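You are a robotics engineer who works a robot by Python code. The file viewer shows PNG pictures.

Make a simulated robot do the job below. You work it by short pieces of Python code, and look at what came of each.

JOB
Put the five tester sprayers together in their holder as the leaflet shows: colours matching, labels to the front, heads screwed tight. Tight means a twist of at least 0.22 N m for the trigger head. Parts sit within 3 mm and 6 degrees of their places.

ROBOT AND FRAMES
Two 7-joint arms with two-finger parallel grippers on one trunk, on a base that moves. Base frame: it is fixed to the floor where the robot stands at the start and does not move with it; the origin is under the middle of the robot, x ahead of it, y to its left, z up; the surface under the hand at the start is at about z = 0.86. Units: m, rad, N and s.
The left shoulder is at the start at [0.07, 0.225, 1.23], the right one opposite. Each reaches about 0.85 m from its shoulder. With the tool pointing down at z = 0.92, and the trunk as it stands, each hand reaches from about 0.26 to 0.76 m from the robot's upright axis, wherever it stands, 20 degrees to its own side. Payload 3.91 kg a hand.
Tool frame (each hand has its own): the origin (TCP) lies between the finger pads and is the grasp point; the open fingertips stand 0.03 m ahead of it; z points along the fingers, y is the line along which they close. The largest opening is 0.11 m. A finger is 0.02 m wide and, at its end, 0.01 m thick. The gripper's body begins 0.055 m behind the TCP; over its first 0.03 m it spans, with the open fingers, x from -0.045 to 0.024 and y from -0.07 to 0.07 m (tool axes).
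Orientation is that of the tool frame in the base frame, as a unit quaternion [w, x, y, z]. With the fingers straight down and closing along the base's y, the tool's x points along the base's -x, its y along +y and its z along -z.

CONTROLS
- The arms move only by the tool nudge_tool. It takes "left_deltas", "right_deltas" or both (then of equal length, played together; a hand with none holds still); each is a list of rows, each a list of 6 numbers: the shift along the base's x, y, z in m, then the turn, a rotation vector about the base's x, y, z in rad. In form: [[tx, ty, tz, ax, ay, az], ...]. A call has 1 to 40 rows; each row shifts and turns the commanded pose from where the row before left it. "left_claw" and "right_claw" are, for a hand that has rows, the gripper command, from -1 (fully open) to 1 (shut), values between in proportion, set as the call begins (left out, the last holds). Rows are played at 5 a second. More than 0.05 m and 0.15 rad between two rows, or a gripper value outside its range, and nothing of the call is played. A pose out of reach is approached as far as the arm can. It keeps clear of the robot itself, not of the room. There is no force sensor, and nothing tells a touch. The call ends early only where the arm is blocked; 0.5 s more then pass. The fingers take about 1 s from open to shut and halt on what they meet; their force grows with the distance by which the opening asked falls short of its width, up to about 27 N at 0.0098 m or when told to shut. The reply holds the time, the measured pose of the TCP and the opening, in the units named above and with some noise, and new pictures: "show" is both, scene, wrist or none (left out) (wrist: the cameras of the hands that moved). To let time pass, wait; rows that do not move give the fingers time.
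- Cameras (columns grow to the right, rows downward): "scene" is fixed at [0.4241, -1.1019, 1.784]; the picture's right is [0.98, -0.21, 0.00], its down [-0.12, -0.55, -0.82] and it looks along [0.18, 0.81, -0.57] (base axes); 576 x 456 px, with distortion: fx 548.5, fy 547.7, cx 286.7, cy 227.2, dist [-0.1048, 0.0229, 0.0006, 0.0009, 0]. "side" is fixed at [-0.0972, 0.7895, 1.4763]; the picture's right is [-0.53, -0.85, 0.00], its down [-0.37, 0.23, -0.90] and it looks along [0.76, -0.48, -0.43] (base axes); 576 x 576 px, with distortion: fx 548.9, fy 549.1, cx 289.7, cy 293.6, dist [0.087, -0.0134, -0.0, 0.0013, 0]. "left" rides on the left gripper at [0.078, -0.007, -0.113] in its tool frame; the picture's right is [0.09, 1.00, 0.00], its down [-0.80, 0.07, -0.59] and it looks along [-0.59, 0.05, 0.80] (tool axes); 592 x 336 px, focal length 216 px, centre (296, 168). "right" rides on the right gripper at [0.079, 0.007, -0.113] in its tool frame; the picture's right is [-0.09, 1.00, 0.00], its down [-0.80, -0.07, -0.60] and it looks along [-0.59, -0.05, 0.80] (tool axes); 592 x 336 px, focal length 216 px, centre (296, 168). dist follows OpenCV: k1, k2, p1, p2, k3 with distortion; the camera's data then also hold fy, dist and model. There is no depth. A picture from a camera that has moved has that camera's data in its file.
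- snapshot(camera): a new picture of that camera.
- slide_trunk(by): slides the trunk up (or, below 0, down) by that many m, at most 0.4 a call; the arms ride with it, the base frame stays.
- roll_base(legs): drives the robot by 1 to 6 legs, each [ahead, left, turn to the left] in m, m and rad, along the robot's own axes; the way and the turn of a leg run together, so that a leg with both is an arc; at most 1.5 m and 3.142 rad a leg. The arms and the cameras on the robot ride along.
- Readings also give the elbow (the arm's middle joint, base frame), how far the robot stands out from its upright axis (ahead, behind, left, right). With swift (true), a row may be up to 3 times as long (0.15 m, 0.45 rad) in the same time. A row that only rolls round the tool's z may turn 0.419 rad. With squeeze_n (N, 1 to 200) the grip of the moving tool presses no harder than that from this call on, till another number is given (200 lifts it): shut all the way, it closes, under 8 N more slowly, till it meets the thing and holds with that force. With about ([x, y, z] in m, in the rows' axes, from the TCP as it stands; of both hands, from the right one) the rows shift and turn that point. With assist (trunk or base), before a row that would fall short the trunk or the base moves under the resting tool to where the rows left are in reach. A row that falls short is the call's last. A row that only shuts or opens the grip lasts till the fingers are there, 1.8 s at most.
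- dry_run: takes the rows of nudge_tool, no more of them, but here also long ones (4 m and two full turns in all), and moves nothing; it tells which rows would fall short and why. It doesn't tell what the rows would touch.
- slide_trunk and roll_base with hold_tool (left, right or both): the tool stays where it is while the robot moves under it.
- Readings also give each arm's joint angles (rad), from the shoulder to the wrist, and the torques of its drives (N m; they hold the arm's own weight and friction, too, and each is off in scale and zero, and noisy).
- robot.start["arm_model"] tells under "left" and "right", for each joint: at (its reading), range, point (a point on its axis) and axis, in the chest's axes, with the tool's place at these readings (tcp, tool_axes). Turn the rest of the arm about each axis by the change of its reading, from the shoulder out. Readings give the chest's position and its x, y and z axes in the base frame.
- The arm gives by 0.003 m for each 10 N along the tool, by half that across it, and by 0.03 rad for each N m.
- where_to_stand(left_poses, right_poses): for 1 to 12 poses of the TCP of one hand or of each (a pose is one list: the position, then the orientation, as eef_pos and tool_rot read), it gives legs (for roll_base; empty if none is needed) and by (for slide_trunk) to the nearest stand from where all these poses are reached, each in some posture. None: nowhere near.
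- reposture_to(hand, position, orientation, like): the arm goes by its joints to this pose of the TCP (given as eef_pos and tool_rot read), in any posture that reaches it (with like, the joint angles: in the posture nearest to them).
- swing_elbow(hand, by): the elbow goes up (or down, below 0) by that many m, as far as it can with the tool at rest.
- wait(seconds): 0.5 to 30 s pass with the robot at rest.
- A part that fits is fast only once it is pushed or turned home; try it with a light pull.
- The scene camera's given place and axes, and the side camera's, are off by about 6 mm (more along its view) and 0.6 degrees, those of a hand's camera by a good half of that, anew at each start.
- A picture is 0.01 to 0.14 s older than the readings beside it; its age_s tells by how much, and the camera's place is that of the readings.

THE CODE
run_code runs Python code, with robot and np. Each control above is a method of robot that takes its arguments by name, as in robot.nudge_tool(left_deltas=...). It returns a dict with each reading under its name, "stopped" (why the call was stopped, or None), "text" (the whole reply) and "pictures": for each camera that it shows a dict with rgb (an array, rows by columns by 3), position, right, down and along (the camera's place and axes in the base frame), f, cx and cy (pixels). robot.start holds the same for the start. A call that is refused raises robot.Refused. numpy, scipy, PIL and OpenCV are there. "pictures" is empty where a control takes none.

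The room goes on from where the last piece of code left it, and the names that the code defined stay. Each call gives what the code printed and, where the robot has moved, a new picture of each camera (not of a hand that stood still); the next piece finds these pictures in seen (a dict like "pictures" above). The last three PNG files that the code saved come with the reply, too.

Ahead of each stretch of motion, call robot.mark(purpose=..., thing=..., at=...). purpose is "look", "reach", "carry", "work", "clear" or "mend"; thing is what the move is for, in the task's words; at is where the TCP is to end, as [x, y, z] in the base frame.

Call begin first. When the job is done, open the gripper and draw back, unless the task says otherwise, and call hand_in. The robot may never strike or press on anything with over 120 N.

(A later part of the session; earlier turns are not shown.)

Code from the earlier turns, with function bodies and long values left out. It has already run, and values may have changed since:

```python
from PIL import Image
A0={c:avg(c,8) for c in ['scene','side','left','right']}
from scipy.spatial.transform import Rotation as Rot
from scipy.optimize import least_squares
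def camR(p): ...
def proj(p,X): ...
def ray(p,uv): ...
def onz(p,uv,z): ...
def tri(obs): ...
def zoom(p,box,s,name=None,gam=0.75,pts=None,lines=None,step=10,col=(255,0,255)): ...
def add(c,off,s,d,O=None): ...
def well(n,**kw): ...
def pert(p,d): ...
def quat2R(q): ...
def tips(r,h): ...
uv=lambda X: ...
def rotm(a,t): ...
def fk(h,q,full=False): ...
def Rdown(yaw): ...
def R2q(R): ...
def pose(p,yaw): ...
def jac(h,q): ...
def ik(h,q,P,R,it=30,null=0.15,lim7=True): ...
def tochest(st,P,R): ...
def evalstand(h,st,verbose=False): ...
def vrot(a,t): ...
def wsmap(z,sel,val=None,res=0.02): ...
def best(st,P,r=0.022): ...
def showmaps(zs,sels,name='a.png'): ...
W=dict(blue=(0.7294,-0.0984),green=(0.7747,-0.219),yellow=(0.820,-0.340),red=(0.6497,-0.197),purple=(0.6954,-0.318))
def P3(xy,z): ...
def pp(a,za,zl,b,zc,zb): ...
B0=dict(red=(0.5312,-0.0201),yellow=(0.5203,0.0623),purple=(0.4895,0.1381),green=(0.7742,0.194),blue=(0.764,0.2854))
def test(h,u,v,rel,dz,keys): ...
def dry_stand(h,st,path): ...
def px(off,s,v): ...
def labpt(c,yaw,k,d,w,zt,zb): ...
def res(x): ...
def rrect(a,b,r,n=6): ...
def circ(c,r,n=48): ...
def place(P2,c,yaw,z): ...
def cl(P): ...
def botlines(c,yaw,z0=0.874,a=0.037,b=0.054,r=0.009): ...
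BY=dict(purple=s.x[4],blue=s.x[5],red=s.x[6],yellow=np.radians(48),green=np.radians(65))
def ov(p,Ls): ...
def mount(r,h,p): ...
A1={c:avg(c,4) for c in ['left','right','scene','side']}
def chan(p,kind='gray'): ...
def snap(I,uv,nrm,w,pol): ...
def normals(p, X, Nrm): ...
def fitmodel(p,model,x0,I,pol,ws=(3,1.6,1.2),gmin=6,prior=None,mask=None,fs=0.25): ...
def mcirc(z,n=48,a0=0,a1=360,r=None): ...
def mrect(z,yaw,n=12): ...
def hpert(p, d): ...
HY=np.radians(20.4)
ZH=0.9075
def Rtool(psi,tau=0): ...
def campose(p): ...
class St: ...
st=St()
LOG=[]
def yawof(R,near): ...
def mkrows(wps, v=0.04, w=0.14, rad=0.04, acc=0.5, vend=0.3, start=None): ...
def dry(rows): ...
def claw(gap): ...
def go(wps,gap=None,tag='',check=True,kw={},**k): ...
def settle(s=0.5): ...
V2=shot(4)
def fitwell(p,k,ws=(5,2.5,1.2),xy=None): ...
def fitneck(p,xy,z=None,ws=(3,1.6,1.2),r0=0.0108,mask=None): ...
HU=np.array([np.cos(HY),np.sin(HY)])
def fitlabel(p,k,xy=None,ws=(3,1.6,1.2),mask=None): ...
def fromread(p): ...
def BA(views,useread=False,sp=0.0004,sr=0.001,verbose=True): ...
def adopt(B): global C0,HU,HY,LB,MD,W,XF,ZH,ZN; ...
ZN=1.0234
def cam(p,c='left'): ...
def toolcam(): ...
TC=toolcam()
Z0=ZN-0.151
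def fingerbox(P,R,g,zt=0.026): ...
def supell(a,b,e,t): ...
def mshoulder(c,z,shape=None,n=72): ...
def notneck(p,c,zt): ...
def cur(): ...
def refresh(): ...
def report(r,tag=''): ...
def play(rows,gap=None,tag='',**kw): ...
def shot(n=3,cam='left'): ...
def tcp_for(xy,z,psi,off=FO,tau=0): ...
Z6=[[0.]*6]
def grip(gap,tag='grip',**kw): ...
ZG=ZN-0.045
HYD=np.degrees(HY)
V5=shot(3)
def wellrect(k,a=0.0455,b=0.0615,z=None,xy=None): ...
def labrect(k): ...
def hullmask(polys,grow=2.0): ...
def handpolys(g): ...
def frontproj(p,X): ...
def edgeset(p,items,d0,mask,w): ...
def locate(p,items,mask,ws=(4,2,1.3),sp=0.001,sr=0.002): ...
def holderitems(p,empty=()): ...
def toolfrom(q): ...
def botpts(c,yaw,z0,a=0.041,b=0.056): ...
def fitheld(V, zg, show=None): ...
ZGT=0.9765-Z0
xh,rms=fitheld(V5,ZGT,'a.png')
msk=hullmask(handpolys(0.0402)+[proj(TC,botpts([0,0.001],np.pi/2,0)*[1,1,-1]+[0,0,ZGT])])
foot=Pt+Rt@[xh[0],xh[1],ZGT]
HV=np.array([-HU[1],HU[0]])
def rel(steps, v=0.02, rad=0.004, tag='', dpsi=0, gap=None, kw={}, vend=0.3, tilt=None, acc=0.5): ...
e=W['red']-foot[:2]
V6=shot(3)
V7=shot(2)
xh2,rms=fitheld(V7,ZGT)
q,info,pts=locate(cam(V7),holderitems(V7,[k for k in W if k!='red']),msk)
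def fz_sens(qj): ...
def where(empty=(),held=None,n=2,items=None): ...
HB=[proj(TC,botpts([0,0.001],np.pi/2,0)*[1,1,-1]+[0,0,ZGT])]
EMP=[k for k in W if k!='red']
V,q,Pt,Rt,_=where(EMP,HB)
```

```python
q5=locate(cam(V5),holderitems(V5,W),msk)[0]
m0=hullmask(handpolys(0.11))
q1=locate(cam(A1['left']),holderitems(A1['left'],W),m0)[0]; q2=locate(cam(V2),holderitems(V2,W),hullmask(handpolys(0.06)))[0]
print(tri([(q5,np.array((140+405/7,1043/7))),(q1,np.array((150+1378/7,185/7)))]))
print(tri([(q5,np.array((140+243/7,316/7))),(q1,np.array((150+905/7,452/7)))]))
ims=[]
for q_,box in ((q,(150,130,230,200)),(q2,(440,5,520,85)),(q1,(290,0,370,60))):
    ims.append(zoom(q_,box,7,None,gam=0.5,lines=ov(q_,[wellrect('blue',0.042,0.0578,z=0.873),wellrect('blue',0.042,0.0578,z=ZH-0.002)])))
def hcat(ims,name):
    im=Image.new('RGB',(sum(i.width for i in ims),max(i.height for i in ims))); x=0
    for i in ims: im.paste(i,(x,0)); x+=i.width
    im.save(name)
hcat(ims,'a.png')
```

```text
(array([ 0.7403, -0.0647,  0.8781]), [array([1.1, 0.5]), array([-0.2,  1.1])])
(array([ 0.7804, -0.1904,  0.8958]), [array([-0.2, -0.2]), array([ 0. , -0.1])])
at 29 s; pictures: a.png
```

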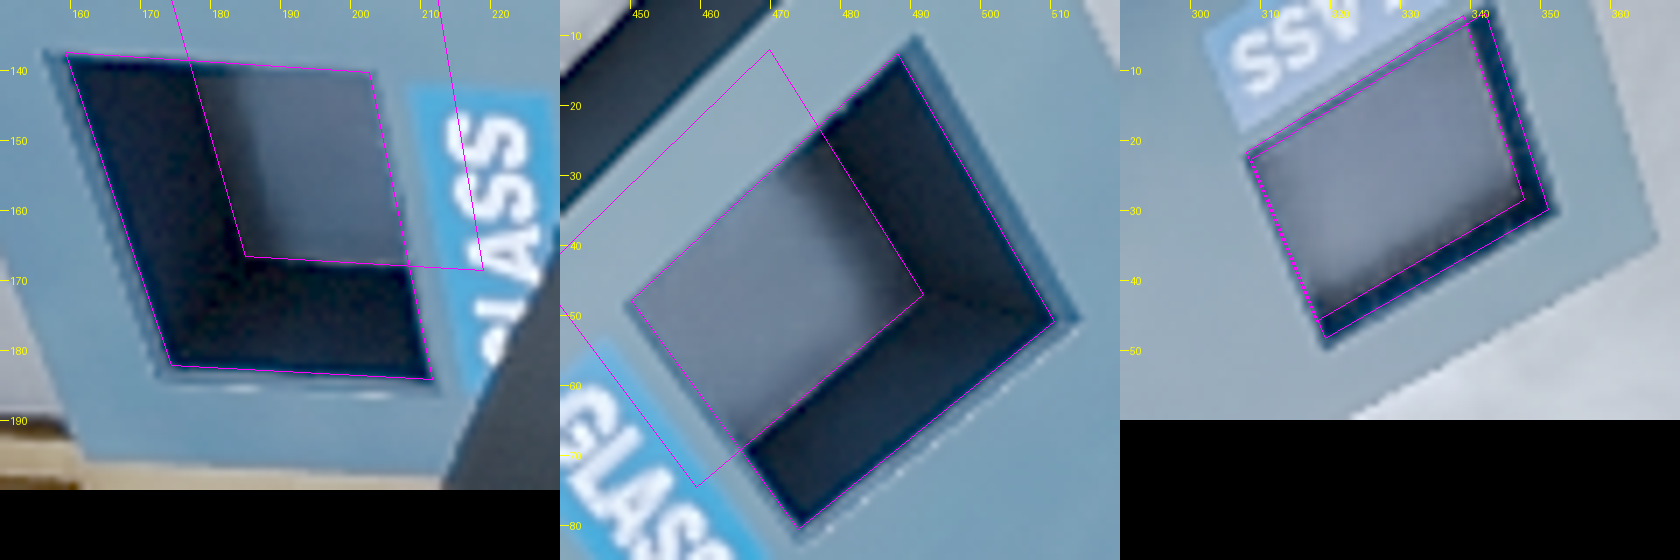

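```python
rel([(0,0,-0.004)],v=0.003,tag='seat')
def go(wps,gap=None,tag='',check=True,kw={},lead=0,**k):
    rows,Q=mkrows(wps,**k)
    if check:
        t=dry(rows)
        if t: raise RuntimeError('dry run: '+t)
    rows=Z6*lead+rows; Q=np.vstack([Q[:1]]*lead+[Q])
    for i in range(0,len(rows),40):
        j=min(i+40,len(rows)); st.psi,st.tau=Q[j,3],Q[j,4]
        r=play(rows[i:j],gap if i==0 else None,tag,**kw)
        if r['stopped']: raise RuntimeError('stopped')
    return r
def release(thing,gap,up,P=None):
    P=cur()[0] if P is None else P
    robot.mark(purpose='clear',thing=thing,at=[float(P[0]),float(P[1]),float(up)])
    grip(gap,'open')
P=cur()[0]
release('red TOILET bottle',0.058,1.06)
robot.mark(purpose='reach',thing='yellow TILE bottle',at=[*map(float,B0['yellow']),float(ZG)])
psi=np.degrees(BY['yellow'])-270
go([(P[0],P[1],1.085,st.psi),tcp_for(B0['yellow'],1.085,psi),tcp_for(B0['yellow'],1.066,psi)],rad=[0.03,0.018],tag='pre yellow')
def lookbottle(k,show='a.png'):
    V=shot(3); p=cam(V); x,info=fitneck(p,B0[k],ws=(4,2,1.2),r0=0.0111); pt=info.pop('pts'); c=x[:2]
    m=mshoulder(c,ZN-0.026,shape=(0.0296,0.0412,3.2))
    y,i2=fitmodel(p,m,[BY[k]/100],chan(p),1,ws=(2.5,1.5,1.0),gmin=1.5,mask=notneck(p,c,ZN)); pt2=i2.pop('pts')
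    print(k,'neck',x,'vs map',(c-B0[k])*1000,info,'yaw',np.degrees(y[0]*100),i2)
    zoom(p,(220,30,380,170),7,show,pts=np.vstack([pt,pt2]),lines=ov(p,[cl(m(y)[0]),cl(botpts(c,y[0]*100,Z0)[:80])]),gam=1.3)
    return V,c,y[0]*100
V8,c,yw=lookbottle('yellow')
```

```text
seat t 30.2 P [ 0.6535 -0.1944  0.9781] read-P [-0.8 -0.4 -1.5] psi -249.67 tilt [0.0001 0.0028] gap 0.0402
    q [1.44, 0.799, -2.049, 1.787, -1.026, -0.204, -1.625] tq [9.94, 0.92, 6.83, 0.17, 0.21, 0.02, 0.0] 
open t 31.0 P [ 0.6538 -0.1946  0.9768] read-P [-0.4 -0.4 -2.2] psi -249.67 tilt [-0.0004  0.0042] gap 0.0579
    q [1.436, 0.799, -2.049, 1.784, -1.021, -0.206, -1.628] tq [11.48, 1.06, 7.58, 0.78, -0.02, -0.11, 0.09] 
pre yellow t 33.9 P [0.5255 0.0662 1.0656] read-P [-2.4 -1.1 -1.7] psi -224.60 tilt [-0.0022 -0.0034] gap 0.0579
    q [1.485, 1.981, -1.904, 2.213, -1.208, -0.213, -1.951] tq [1.27, 1.63, 7.22, 0.85, -0.11, -0.1, 0.09] 
yellow neck [0.5227 0.0651 0.0111] vs map [-0.1308  0.1461] {'n': 48, 'of': 48, 'rms': 0.15} yaw 42.04582169060421 {'n': 39, 'of': 72, 'rms': 0.26}
at 34 s; pictures: scene, left, side, a.png
```

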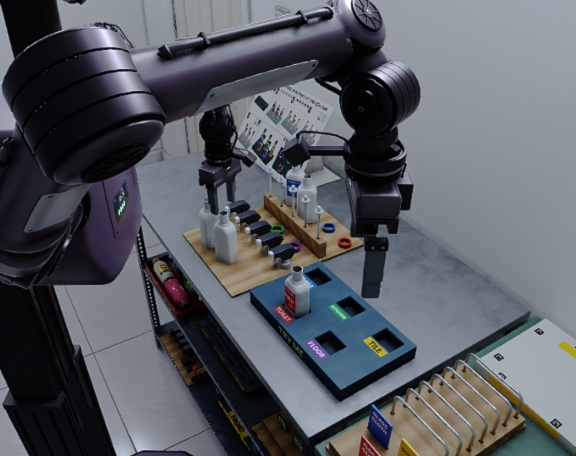

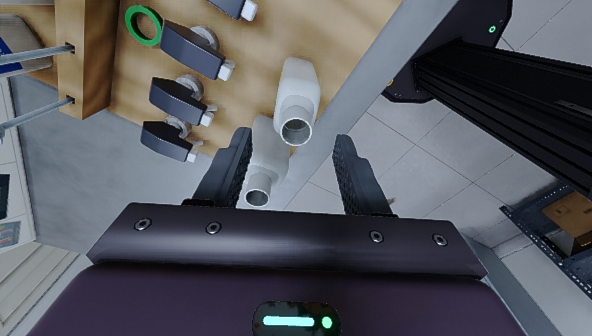

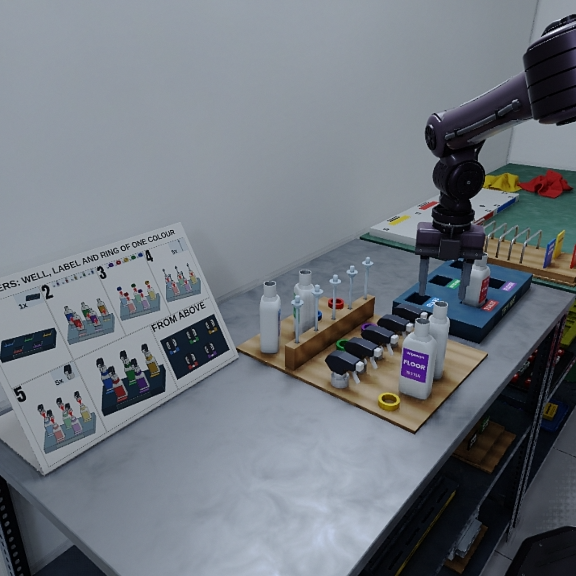

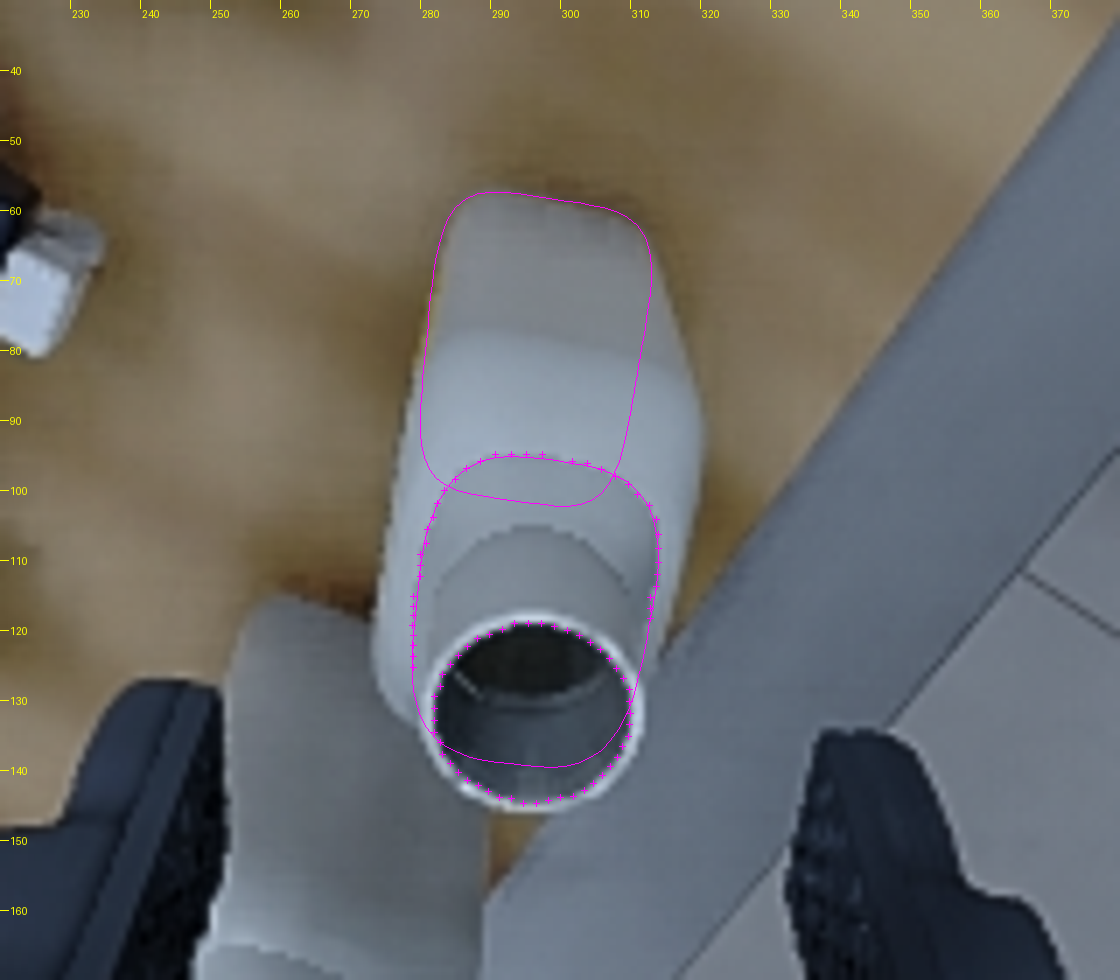

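```python
print('nozzle top',tri([(cam(A0['left']),px((130,0),7,(965,528))),(cam(A0['side'],'side'),px((232,250),9,(1155,1015)))]))
PLACED=['red']
def takebottle(k,c,psi):
    P=cur()[0]; t=tcp_for(c,ZG+0.0005,psi)
    go([(t[0],t[1],1.035,psi),t],tag='down',v=0.025,rad=0.02)
    grip(0,squeeze_n=20)
    zs=[st.r['left_eef_pos'][2],cur()[0][2],LOG[-2][1][2],LOG[-2][0]['left_eef_pos'][2]]; return np.mean(zs)-Z0
def overwell(k,zgt):
    V=shot(3); xh,rms=fitheld(V,zgt); print('held',xh,rms)
    polys=HB+[frontproj(cam(V),botpts(W[b],HY,Z0)) for b in PLACED]
    q,info,pts=locate(cam(V),holderitems(V,[b for b in W if b not in PLACED]),hullmask(handpolys(0.0402)+polys)); print(info)
    Pt,Rt=toolfrom(q); foot=Pt+Rt@[xh[0],xh[1],zgt]; e=W[k]-foot[:2]; rv=Rot.from_matrix(Rt@Rtool(st.psi).T).as_rotvec()
    print('tool',Pt,rv,'foot',foot,'to well mm',e*1000,'yaw',st.psi+np.degrees(rv[2]))
    zoom(q,(150,0,440,200),5,'a.png',pts=pts,lines=ov(q,[wellrect(k)]),gam=0.6)
    return V,e,foot,rv
zgt=takebottle('yellow',c,np.degrees(yw)-270); print(zgt)
P=cur()[0]; k='yellow'; psi=HYD-90
robot.mark(purpose='carry',thing='yellow TILE bottle',at=[*map(float,W[k]),float(ZG)])
go([(P[0],P[1],1.072,st.psi),(0.60,-0.04,1.075,-190),(0.74,-0.11,1.06,-135),tcp_for(W[k],1.045,psi),tcp_for(W[k],1.022,psi)],rad=[0.03,0.07,0.09,0.02],tag='over well')
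settle(0.5)
V9,e,foot,rv=overwell(k,zgt)
```

```text
nozzle top (array([0.5476, 0.2289, 0.9367]), [array([-0.3, -0.4]), array([-0.4, -0.1])])
down t 36.0 P [0.521  0.0648 0.9793] read-P [-0.3 -0.6 -0.3] psi -227.38 tilt [-0.0029  0.0001] gap 0.0579
    q [1.361, 1.787, -2.126, 2.046, -0.848, -0.276, -2.049] tq [2.11, 2.13, 6.01, 1.16, -0.02, -0.08, 0.04] 
grip t 38.2 P [0.5221 0.0641 0.98  ] read-P [ 0.6 -1.8 -1.1] psi -227.89 tilt [-0.0011  0.0069] gap 0.0403
    q [1.36, 1.78, -2.122, 2.044, -0.857, -0.276, -2.049] tq [2.78, 2.25, 6.13, 0.82, -0.07, -0.01, 0.02] 
0.10689728627729922
over well t 44.3 P [ 0.8211 -0.3378  1.0214] read-P [ 0.9 -0.7 -0.7] psi -69.47 tilt [0.0029 0.0078] gap 0.0403
    q [1.4, 0.12, -1.833, 0.721, -1.257, 0.094, 1.208] tq [16.78, -0.79, 5.66, -1.22, -0.17, 0.11, -0.01] 
wait t 44.8 P [ 0.821  -0.3381  1.0215] read-P [ 1.  -0.8 -0.7] psi -69.49 tilt [0.0034 0.0081] gap 0.0403
    q [1.4, 0.119, -1.834, 0.721, -1.258, 0.096, 1.208] tq [16.41, -0.31, 5.55, -0.7, -0.07, 0.0, 0.02] 
held [-0.0005  0.0012  0.0005  0.0015  0.0412  0.055 ] 0.27
{'n': 104, 'of': 114, 'rms': 0.25, 'd': array([-0.1348, -1.3187,  1.1321, -0.0881, -0.0283, -2.3493])}
tool [ 0.8207 -0.3379  1.0198] [0.0027 0.0094 0.0019] foot [ 0.821  -0.3376  0.9129] to well mm [ 3.1393 -1.6899] yaw -69.38124678531005
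at 45 s; pictures: scene, left, side, a.png
```

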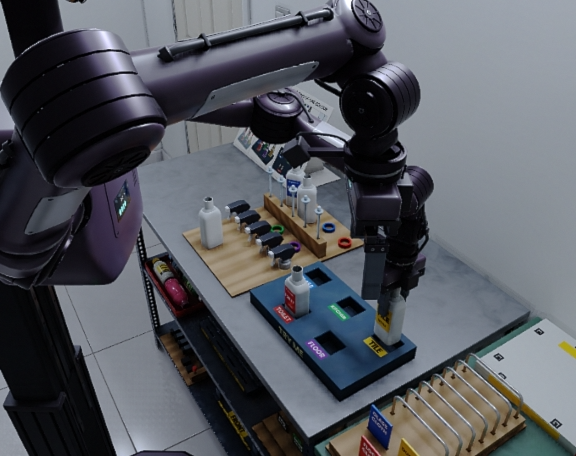

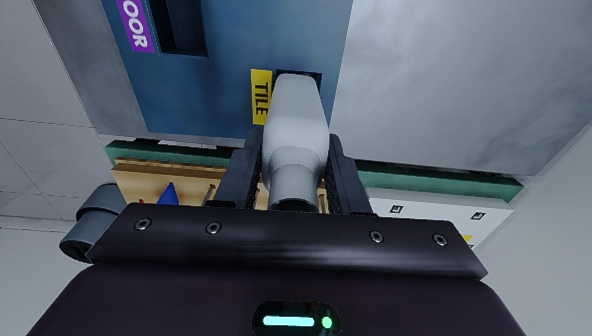

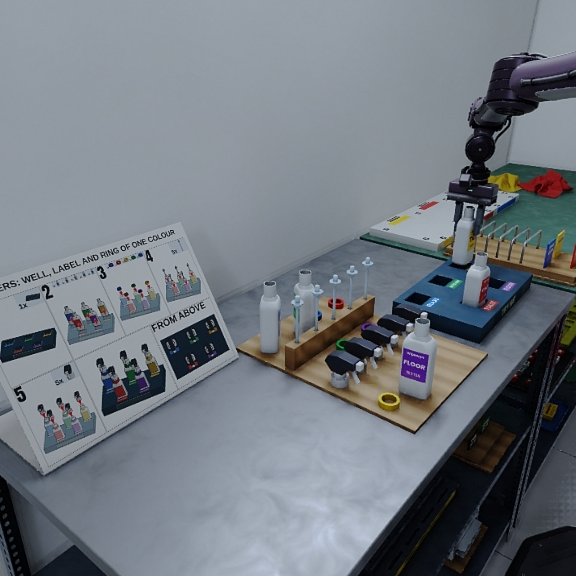

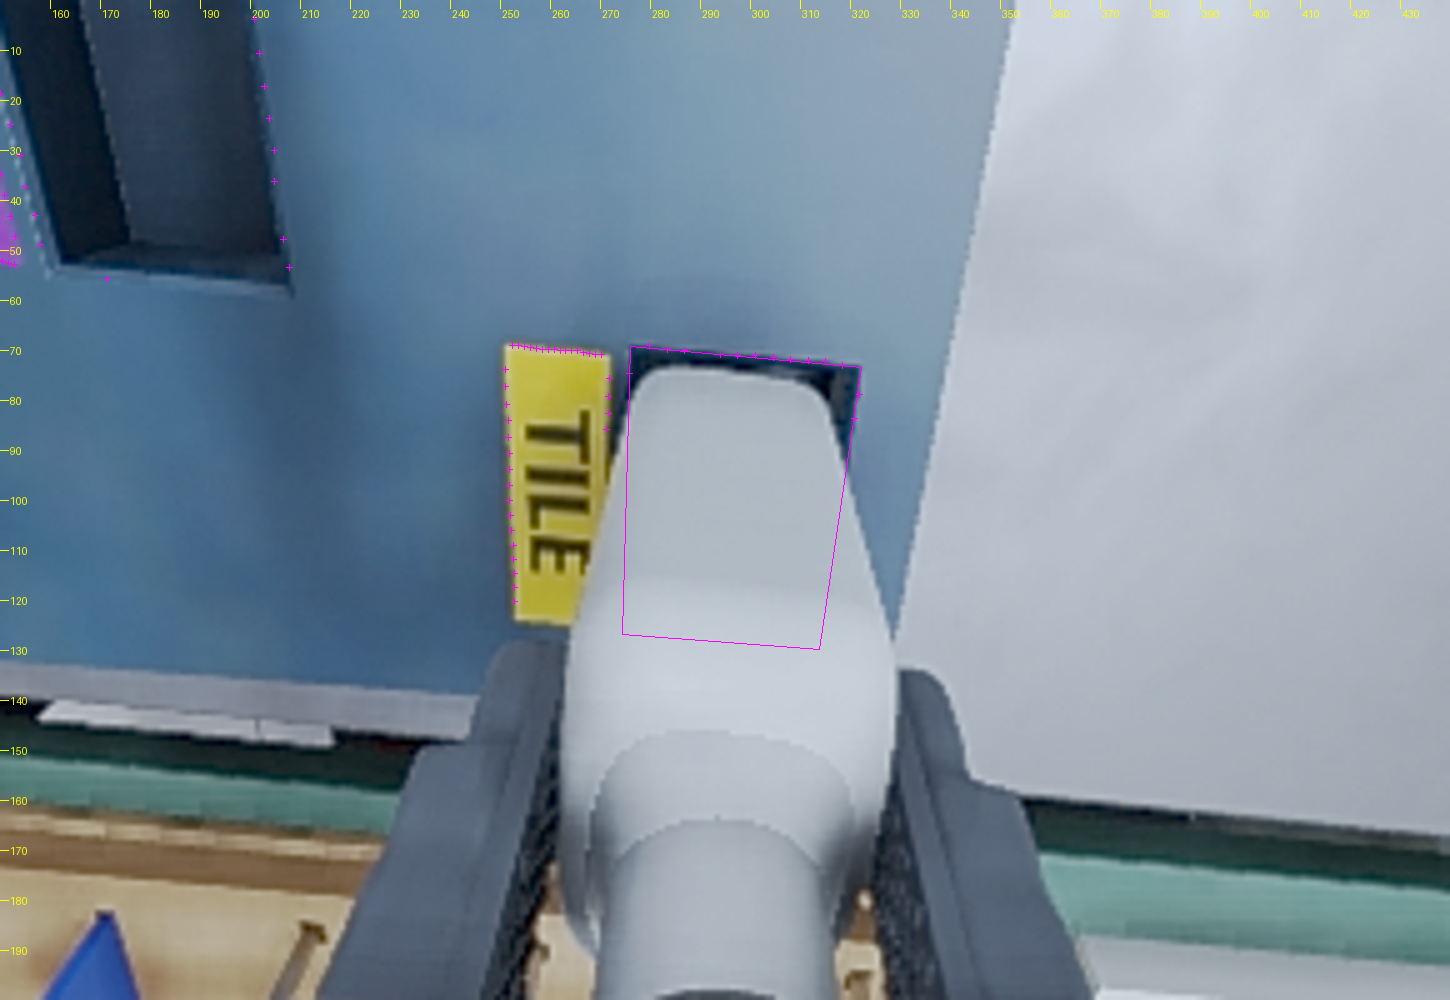

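```python
ZF=0.8729
def putbottle(k,e,foot,rv,zgt):
    e=e-np.array([rv[1],-rv[0]])*zgt; dyaw=(HYD-(st.psi+np.degrees(rv[2]))+45)%90-45
    d1=min(0.006,foot[2]-ZH-0.004); tot=foot[2]-ZF+0.0015
    r1,_=mkrows([(e[0],e[1],-d1,dyaw)],v=0.004,start=(0,0,0,0,0),acc=1,vend=1)
    for r_ in r1: r_[3]-=float(rv[0])/len(r1); r_[4]-=float(rv[1])/len(r1)
    r2,_=mkrows([(0,0,-(tot-d1),0)],v=0.008,start=(0,0,0,0,0),acc=0.35)
    play(r1+r2,None,'insert')
    V,q,Pt,Rt,_=where([b for b in W if b not in PLACED+[k]],HB+[frontproj(cam(st.p),botpts(W[b],HY,Z0)) for b in PLACED])
    xh=fitheld(V,zgt)[0]; print('   foot z',Pt[2]-zgt,'held top',xh[2:4]); return Pt[2]-zgt
zf=putbottle(k,e,foot,rv,zgt)
```

```text
insert t 47.5 P [ 0.8242 -0.3404  0.9798] read-P [ 1.4  0.2 -0.2] psi -69.58 tilt [ 0.001  -0.0032] gap 0.0403
    q [1.318, 0.035, -1.878, 0.545, -1.183, 0.122, 1.145] tq [16.62, -0.41, 4.44, -1.18, -0.14, 0.15, -0.01] 
   located [ 0.8235 -0.3386  0.9785] [-0.001   0.0007  0.0056] {'n': 95, 'of': 95, 'rms': 0.22, 'd': array([ 0.1406, -2.3418, -0.1081, -0.0897, -0.131 , -7.1096])}
   foot z 0.8716424661297645 held top [0.0006 0.0014]
at 48 s; pictures: scene, left, side
```

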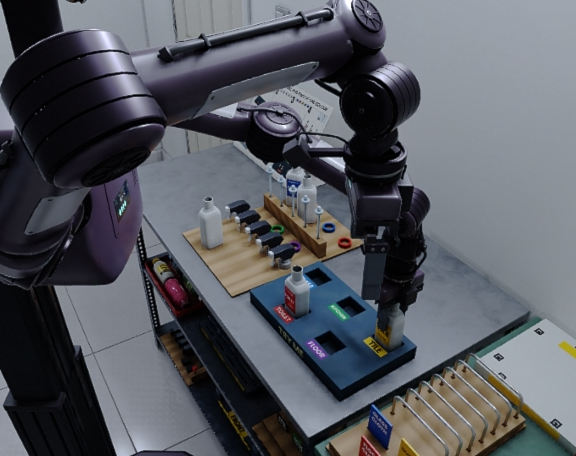

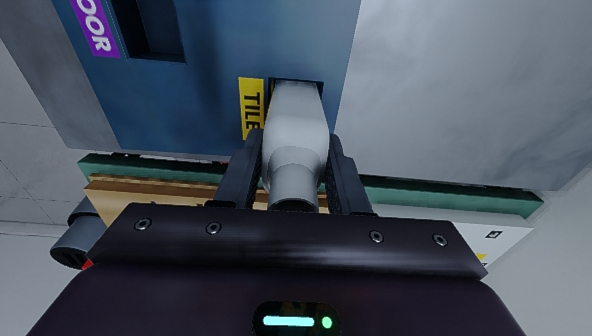

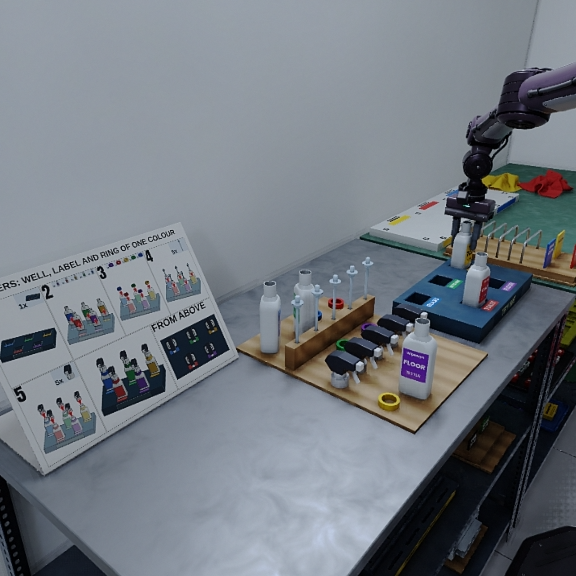

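```python
PLACED.append('yellow'); P=cur()[0]
release('yellow TILE bottle',0.058,1.06)
k='purple'; robot.mark(purpose='reach',thing='purple FLOOR bottle',at=[*map(float,B0[k]),float(ZG)])
psi=np.degrees(BY[k])-270
go([(P[0],P[1],1.085,st.psi),tcp_for(B0[k],1.085,psi),tcp_for(B0[k],1.066,psi)],rad=[0.03,0.018],tag='pre purple',v=0.045)
V10,c,yw=lookbottle(k)
psi=np.degrees(yw)-270; t=tcp_for(c,ZG,psi)
for name,mid in (('front',[(0.53,-0.08,1.05,-120),(0.57,-0.27,1.045,-90)]),):
    rows,Q=mkrows([t,(t[0],t[1],1.05,psi)]+mid+[tcp_for(W[k],1.04,HYD-90),tcp_for(W[k],0.98,HYD-90)],rad=[0.001,0.03,0.09,0.07,0.02]); print(name,dry(rows),np.linalg.norm(Q[:,:2]-W['red'],axis=1).min())
```

```text
open t 48.3 P [ 0.8236 -0.34    0.9795] read-P [ 0.8 -0.2  0.2] psi -69.57 tilt [ 0.0011 -0.002 ] gap 0.0582
    q [1.318, 0.035, -1.878, 0.546, -1.185, 0.122, 1.145] tq [16.47, -1.05, 4.58, -1.31, -0.14, 0.12, -0.01] 
pre purple t 53.2 P [0.4925 0.1423 1.0668] read-P [ 0.7 -2.2 -1.3] psi -152.80 tilt [-0.0055  0.0069] gap 0.0582
    q [1.365, 2.14, -1.834, 2.093, -1.136, -0.11, -0.974] tq [-0.69, 2.92, 7.71, 0.52, -0.11, 0.14, 0.07] 
purple neck [0.4906 0.1401 0.0111] vs map [-1.2389 -0.8779] {'n': 48, 'of': 48, 'rms': 0.14} yaw 117.50417780271012 {'n': 37, 'of': 72, 'rms': 0.31}
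front None 0.09445120072286382
at 53 s; pictures: scene, left, side, a.png
```

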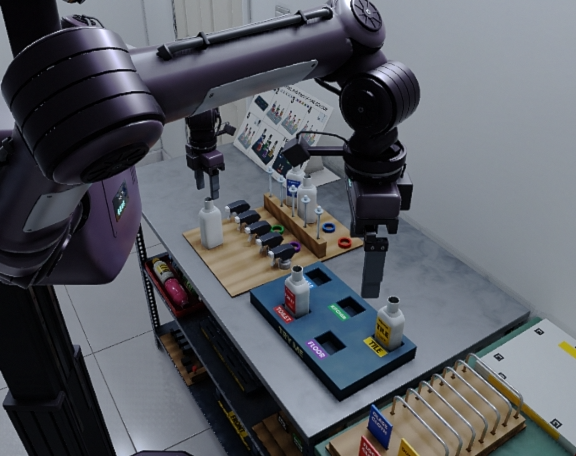

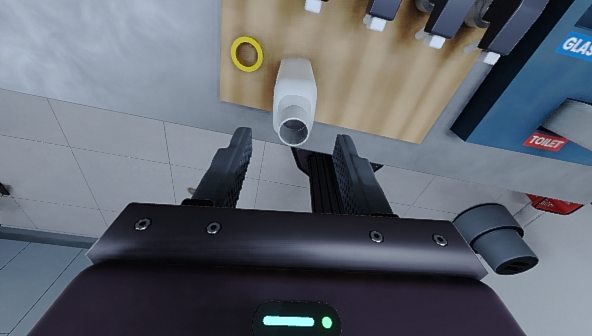

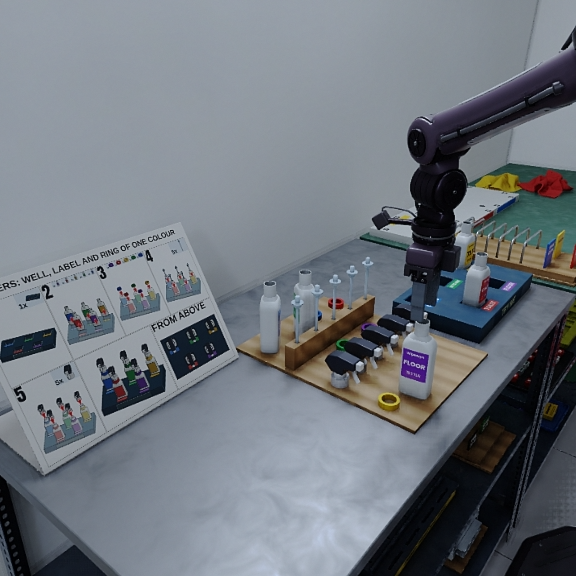

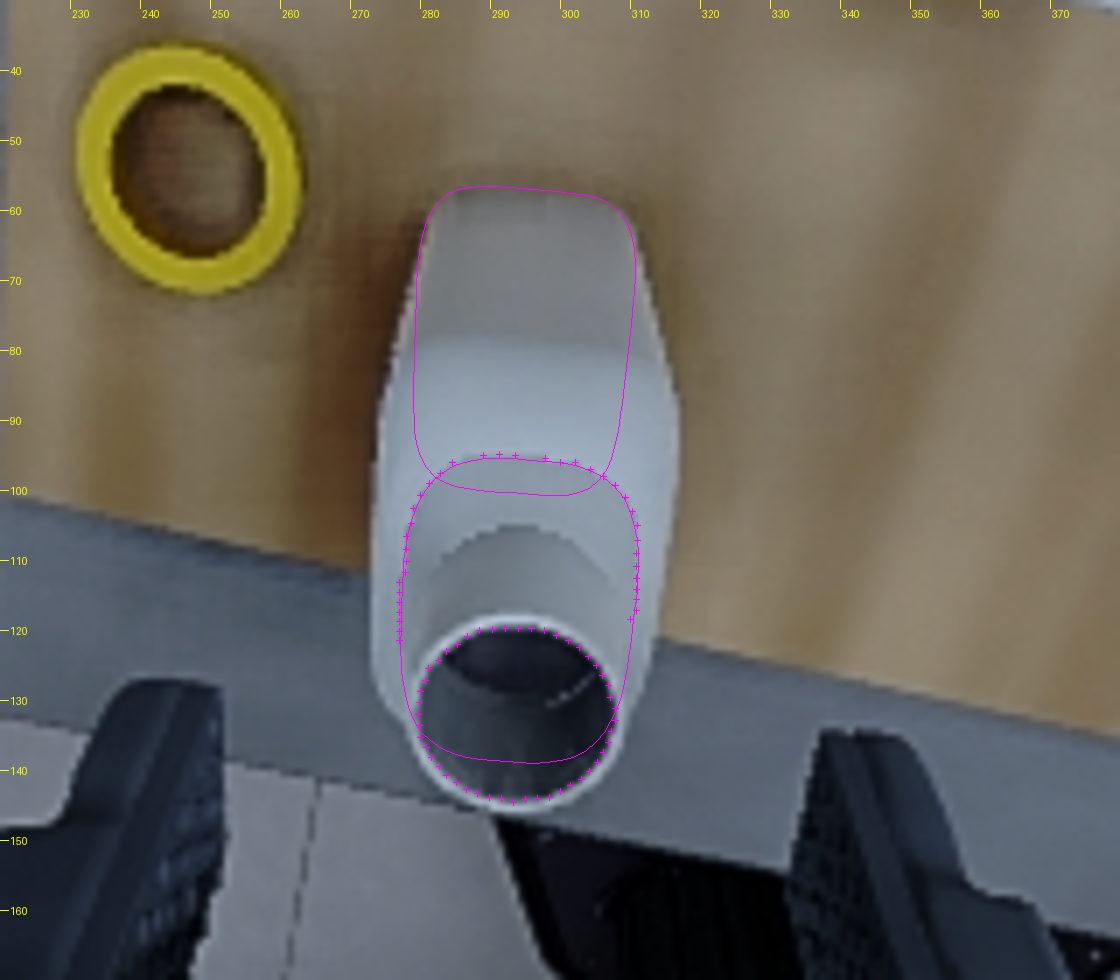

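```python
zgt=takebottle(k,c,psi); print(zgt)
P=cur()[0]; psi=HYD-90
robot.mark(purpose='carry',thing='purple FLOOR bottle',at=[*map(float,W[k]),float(ZG)])
go([(P[0],P[1],1.05,st.psi),(0.53,-0.08,1.05,-120),(0.565,-0.28,1.045,-88),tcp_for(W[k],1.042,psi),tcp_for(W[k],1.025,psi)],rad=[0.03,0.09,0.07,0.016],tag='over well')
settle(0.5)
V11,e,foot,rv=overwell(k,zgt)
```

```text
down t 54.8 P [0.4885 0.1417 0.9788] read-P [ 1.2 -0.4 -1.3] psi -152.78 tilt [-0.0002  0.0026] gap 0.0582
    q [1.396, 1.967, -2.175, 1.929, -0.819, -0.18, -1.016] tq [0.16, 2.67, 6.3, 0.69, -0.01, -0.12, 0.01] 
grip t 57.0 P [0.49   0.1427 0.98  ] read-P [-0.4 -1.  -2.1] psi -152.82 tilt [ 0.0039 -0.0015] gap 0.0398
    q [1.393, 1.97, -2.173, 1.932, -0.813, -0.185, -1.019] tq [0.2, 2.19, 6.17, 0.72, 0.03, -0.07, -0.01] 
0.10615420276346177
over well t 61.7 P [ 0.6956 -0.3196  1.024 ] read-P [ 0.6 -1.   0.2] psi -69.63 tilt [ 0.0043 -0.0019] gap 0.0398
    q [1.435, 0.44, -1.841, 1.515, -1.237, -0.112, 1.642] tq [14.01, 0.47, 8.36, 0.15, -0.05, 0.13, -0.02] 
wait t 62.2 P [ 0.6958 -0.3196  1.024 ] read-P [ 0.6 -1.   0.2] psi -69.61 tilt [ 0.0043 -0.0021] gap 0.0398
    q [1.435, 0.44, -1.841, 1.515, -1.237, -0.112, 1.642] tq [13.6, 0.16, 8.38, 0.26, -0.09, -0.02, 0.05] 
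held [0.0013 0.0013 0.006  0.0003 0.0398 0.055 ] 0.28
{'n': 147, 'of': 152, 'rms': 0.28, 'd': array([ 0.0649, -0.6078,  0.0431,  0.3779, -0.9154, -1.1214])}
tool [ 0.6956 -0.3192  1.0235] [ 0.0041 -0.0006  0.0004] foot [ 0.6964 -0.317   0.9174] to well mm [ 2.1166 -0.2381] yaw -69.58682788148289
at 62 s; pictures: scene, left, side, a.png
```

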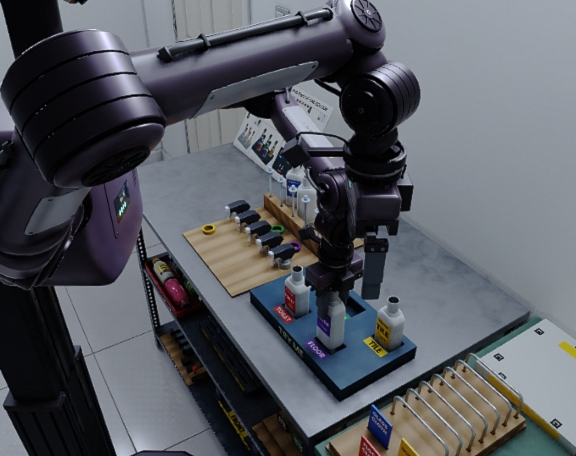

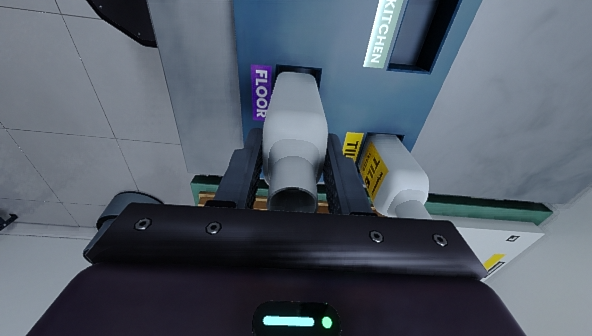

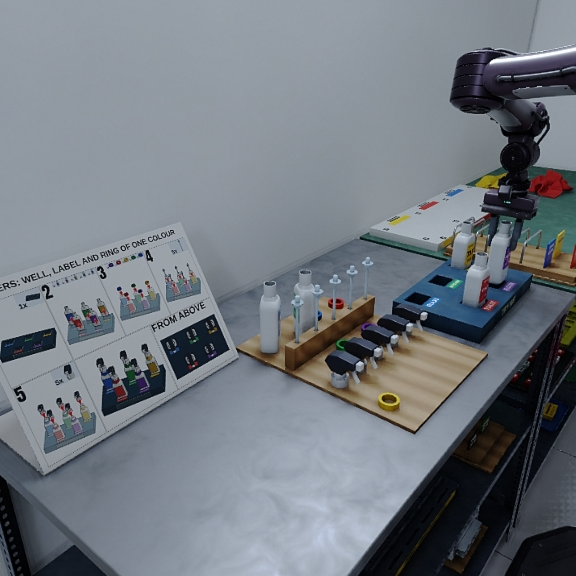

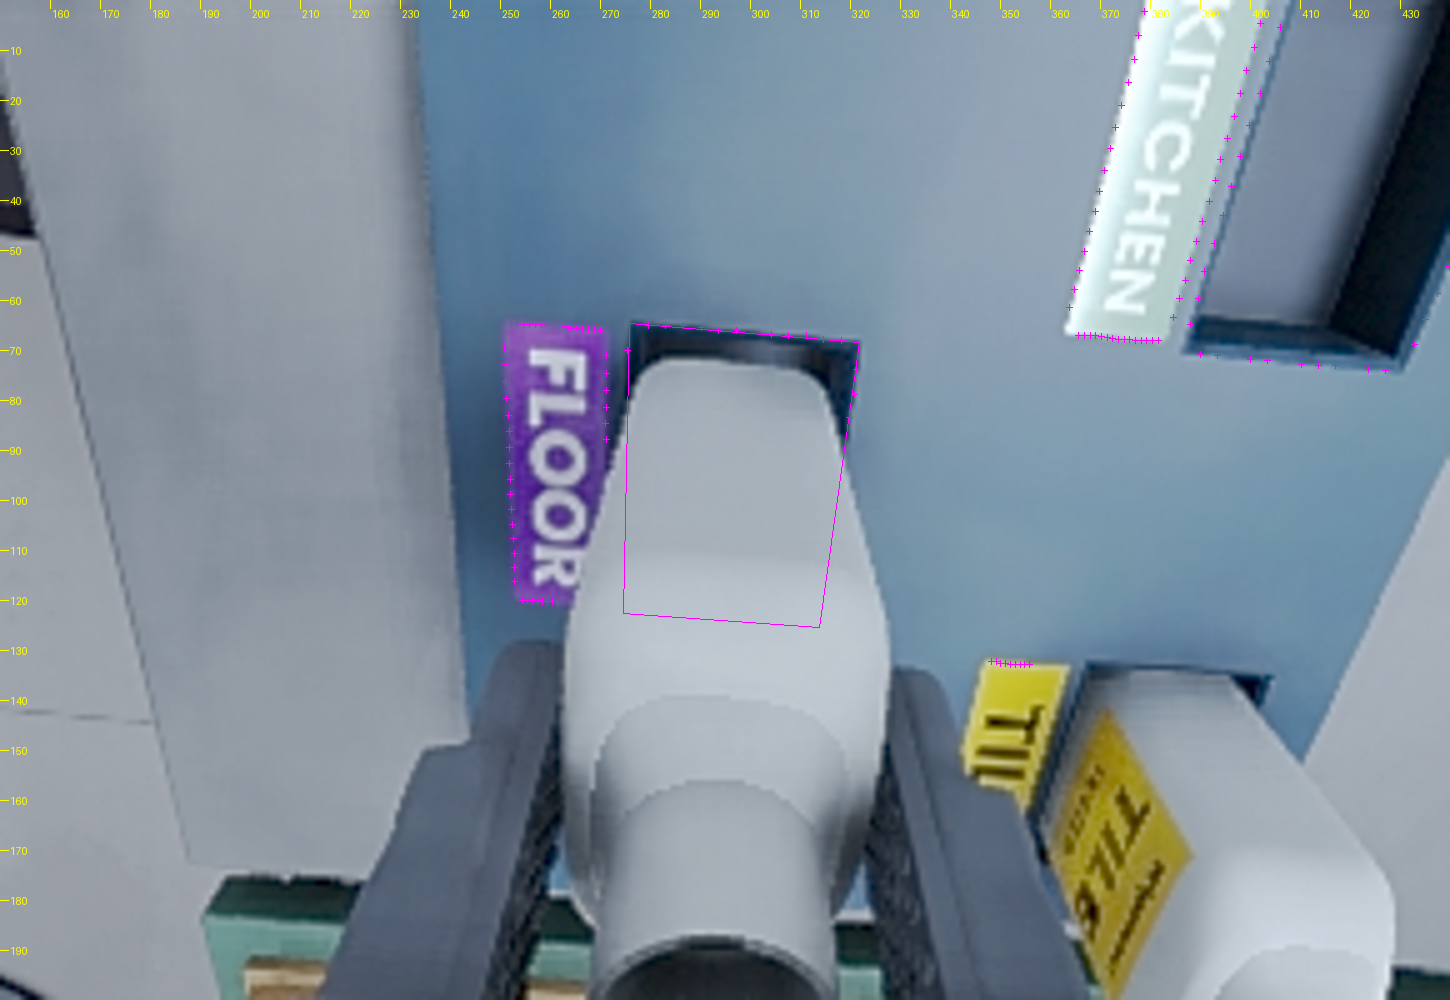

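```python
def fitheld2(V,zg0,show=None,x0=None):
    tc=dict(TC); tc['rgb']=V['rgb']; I=chan(V); Ic=np.asarray(V['rgbf']); t=np.linspace(0,2*np.pi,240,endpoint=False)
    xh=fitheld(V,zg0)[0]; x=np.array([xh[0],xh[1],xh[2],xh[3],zg0])
    def cen(x,h): f=h/0.151; return x[:2]*(1-f)+f*x[2:4]
    def sect(x,h,a,b,e,tt): 
        X=place(supell(b,a,e,tt),cen(x,h),0,x[4]-h); X[:,2]+=(X[:,0]-cen(x,h)[0])*(x[2]-x[0])/0.151; return X
    tn=np.radians(np.linspace(-60,60,30)); tr=np.radians(np.linspace(-75,75,40))
    def curves(x): return [sect(x,0.002,0.0409,0.055,4.5,np.radians(np.linspace(-40,40,24))),sect(x,0.125,0.0296,0.0412,3.2,np.radians(np.linspace(-70,70,36))),sect(x,0.125,0.025,0.025,2,tn),sect(x,0.151,0.0222,0.0222,2,tr)]
    hm=hullmask([np.array([(0,336),(85,250),(128,202),(450,220),(592,336)])])
    for w in (3,2,1.5,1.2):
        UV=[proj(TC,c_) for c_ in curves(x)]; Ns=[]
        for uv in UV:
            tg=np.gradient(uv,axis=0); n=np.c_[tg[:,1],-tg[:,0]]; n/=np.linalg.norm(n,axis=1)[:,None]; Ns.append(n*(-np.sign(n[len(n)//2,1])))
        sn=[snap(Ic,UV[0],Ns[0],w,0),snap(I,UV[1],Ns[1],w,1),snap(I,UV[2],Ns[2],w,1),snap(I,UV[3],Ns[3],w,1)]
        uv=np.vstack(UV); n=np.vstack(Ns); d=np.concatenate([a for a,b in sn]); ok=(np.concatenate([b for a,b in sn])>2)&hm(uv); tg=uv+n*d[:,None]
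        s=least_squares(lambda x:((proj(TC,np.vstack(curves(x)))-tg)*n).sum(1)[ok],x,loss='cauchy',f_scale=max(.3,w/4),x_scale=1e-3); x=s.x
    im=zoom(tc,(255,60,335,220),6,show,pts=tg[ok],lines=[proj(TC,c_) for c_ in curves(x)])
    return x,round(float(np.sqrt(np.mean(s.fun**2))),2),im
ims=[]
for V_,z_ in ((V5,0.1041),(V9,0.1069),(V11,0.1062),(V11,0.111)):
    x,rms,im=fitheld2(V_,z_); ims.append(im); print(x,rms)
hcat(ims,'a.png')
```

```text
[0.0007 0.0011 0.0034 0.0007 0.1031] 0.45
[-0.      0.0011  0.003   0.0016  0.1041] 0.47
[-0.      0.0013  0.0023  0.0008  0.1119] 0.48
[-0.0001  0.0013  0.0022  0.0007  0.112 ] 0.48
at 62 s; pictures: a.png
```

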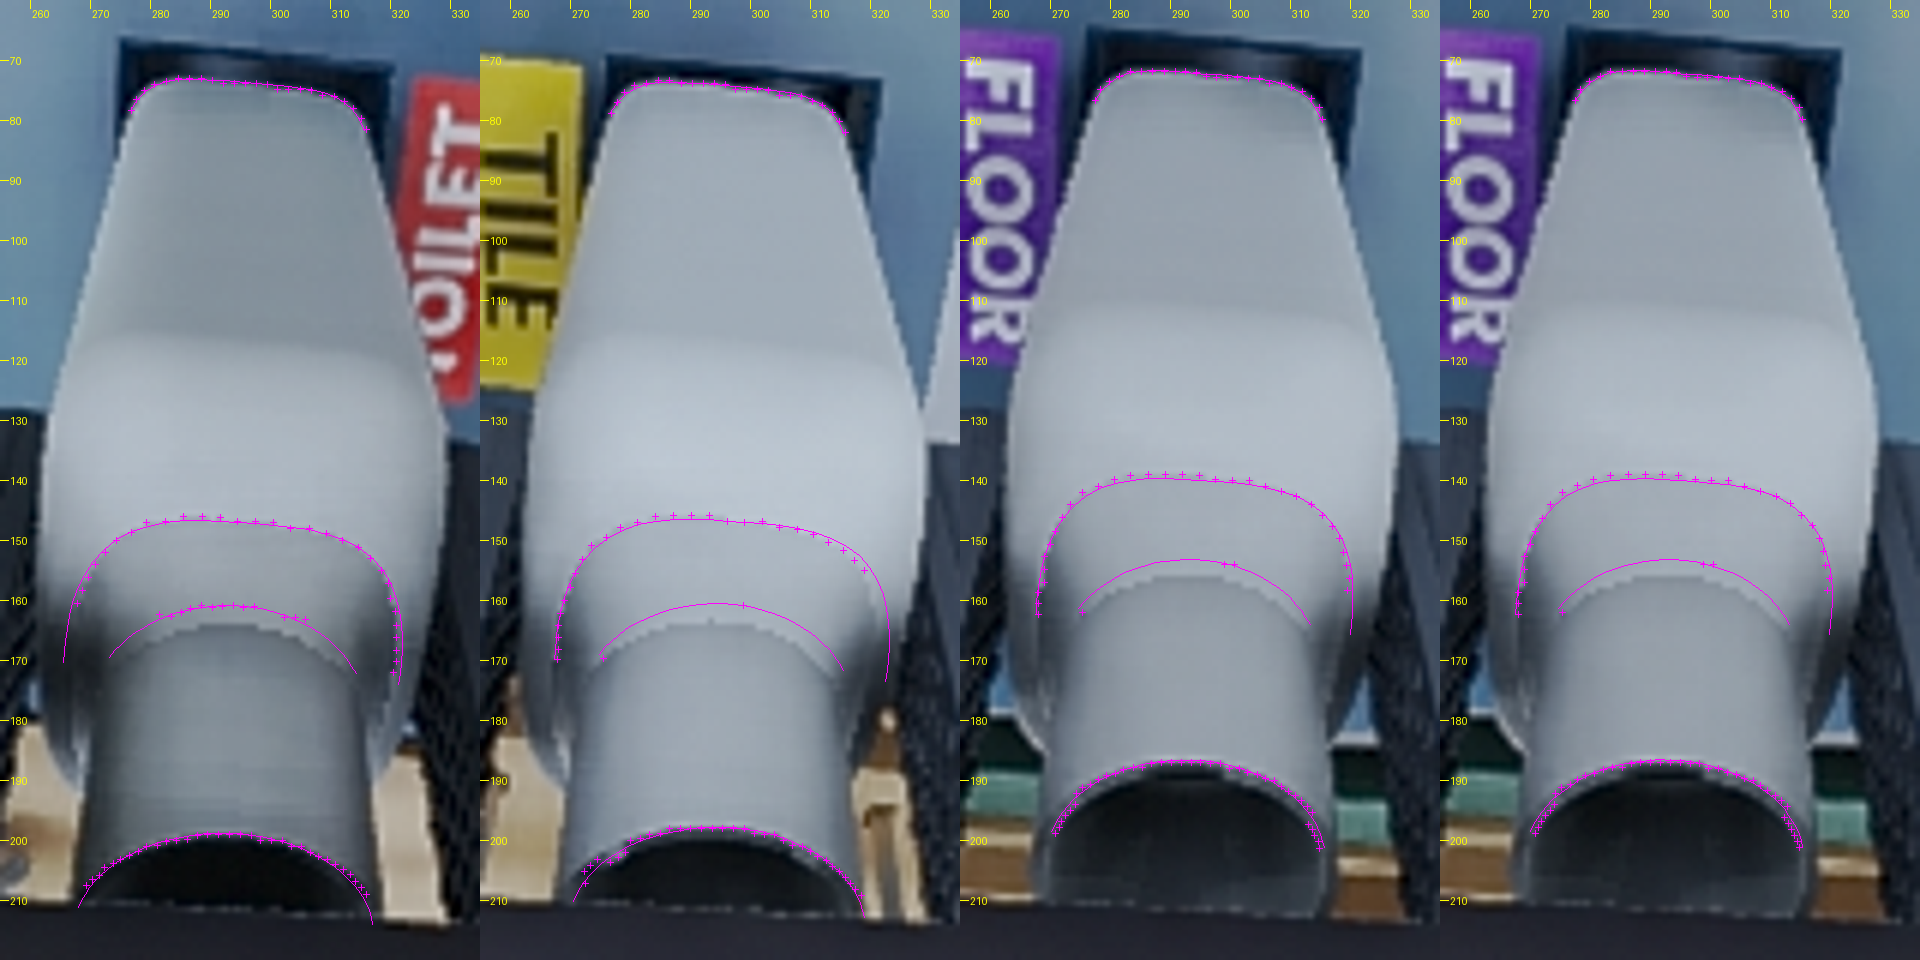

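```python
zgt=0.1128
V11,e,foot,rv=overwell(k,zgt)
zf=putbottle(k,e,foot,rv,zgt)
print(fitheld2(st.p,zgt)[:2])
```

```text
held [-0.0002  0.0014  0.0016  0.0009  0.0416  0.055 ] 0.21
{'n': 147, 'of': 151, 'rms': 0.29, 'd': array([ 0.0779, -0.6013, -0.0112,  0.3726, -0.9323, -1.1319])}
tool [ 0.6956 -0.3191  1.0236] [ 0.0041 -0.0006  0.0004] foot [ 0.697  -0.3184  0.9108] to well mm [1.4511 1.088 ] yaw -69.58692331187426
insert t 64.1 P [ 0.6977 -0.3166  0.9864] read-P [ 2.  -1.8 -2.5] psi -69.01 tilt [-0.0058 -0.001 ] gap 0.0398
    q [1.377, 0.417, -1.894, 1.438, -1.141, -0.126, 1.599] tq [12.25, 0.27, 7.17, 0.23, -0.39, -0.05, 0.07] 
   located [ 0.6976 -0.3168  0.984 ] [-0.0071  0.0021 -0.0034] {'n': 114, 'of': 121, 'rms': 0.22, 'd': array([ 0.4998, -1.3367,  2.0959,  0.2335, -4.796 ,  0.7125])}
   foot z 0.8711619735325874 held top [0.0016 0.0008]
(array([-0.0049,  0.004 ,  0.0011,  0.0003,  0.1127]), 0.56)
at 64 s; pictures: scene, left, side, a.png
```

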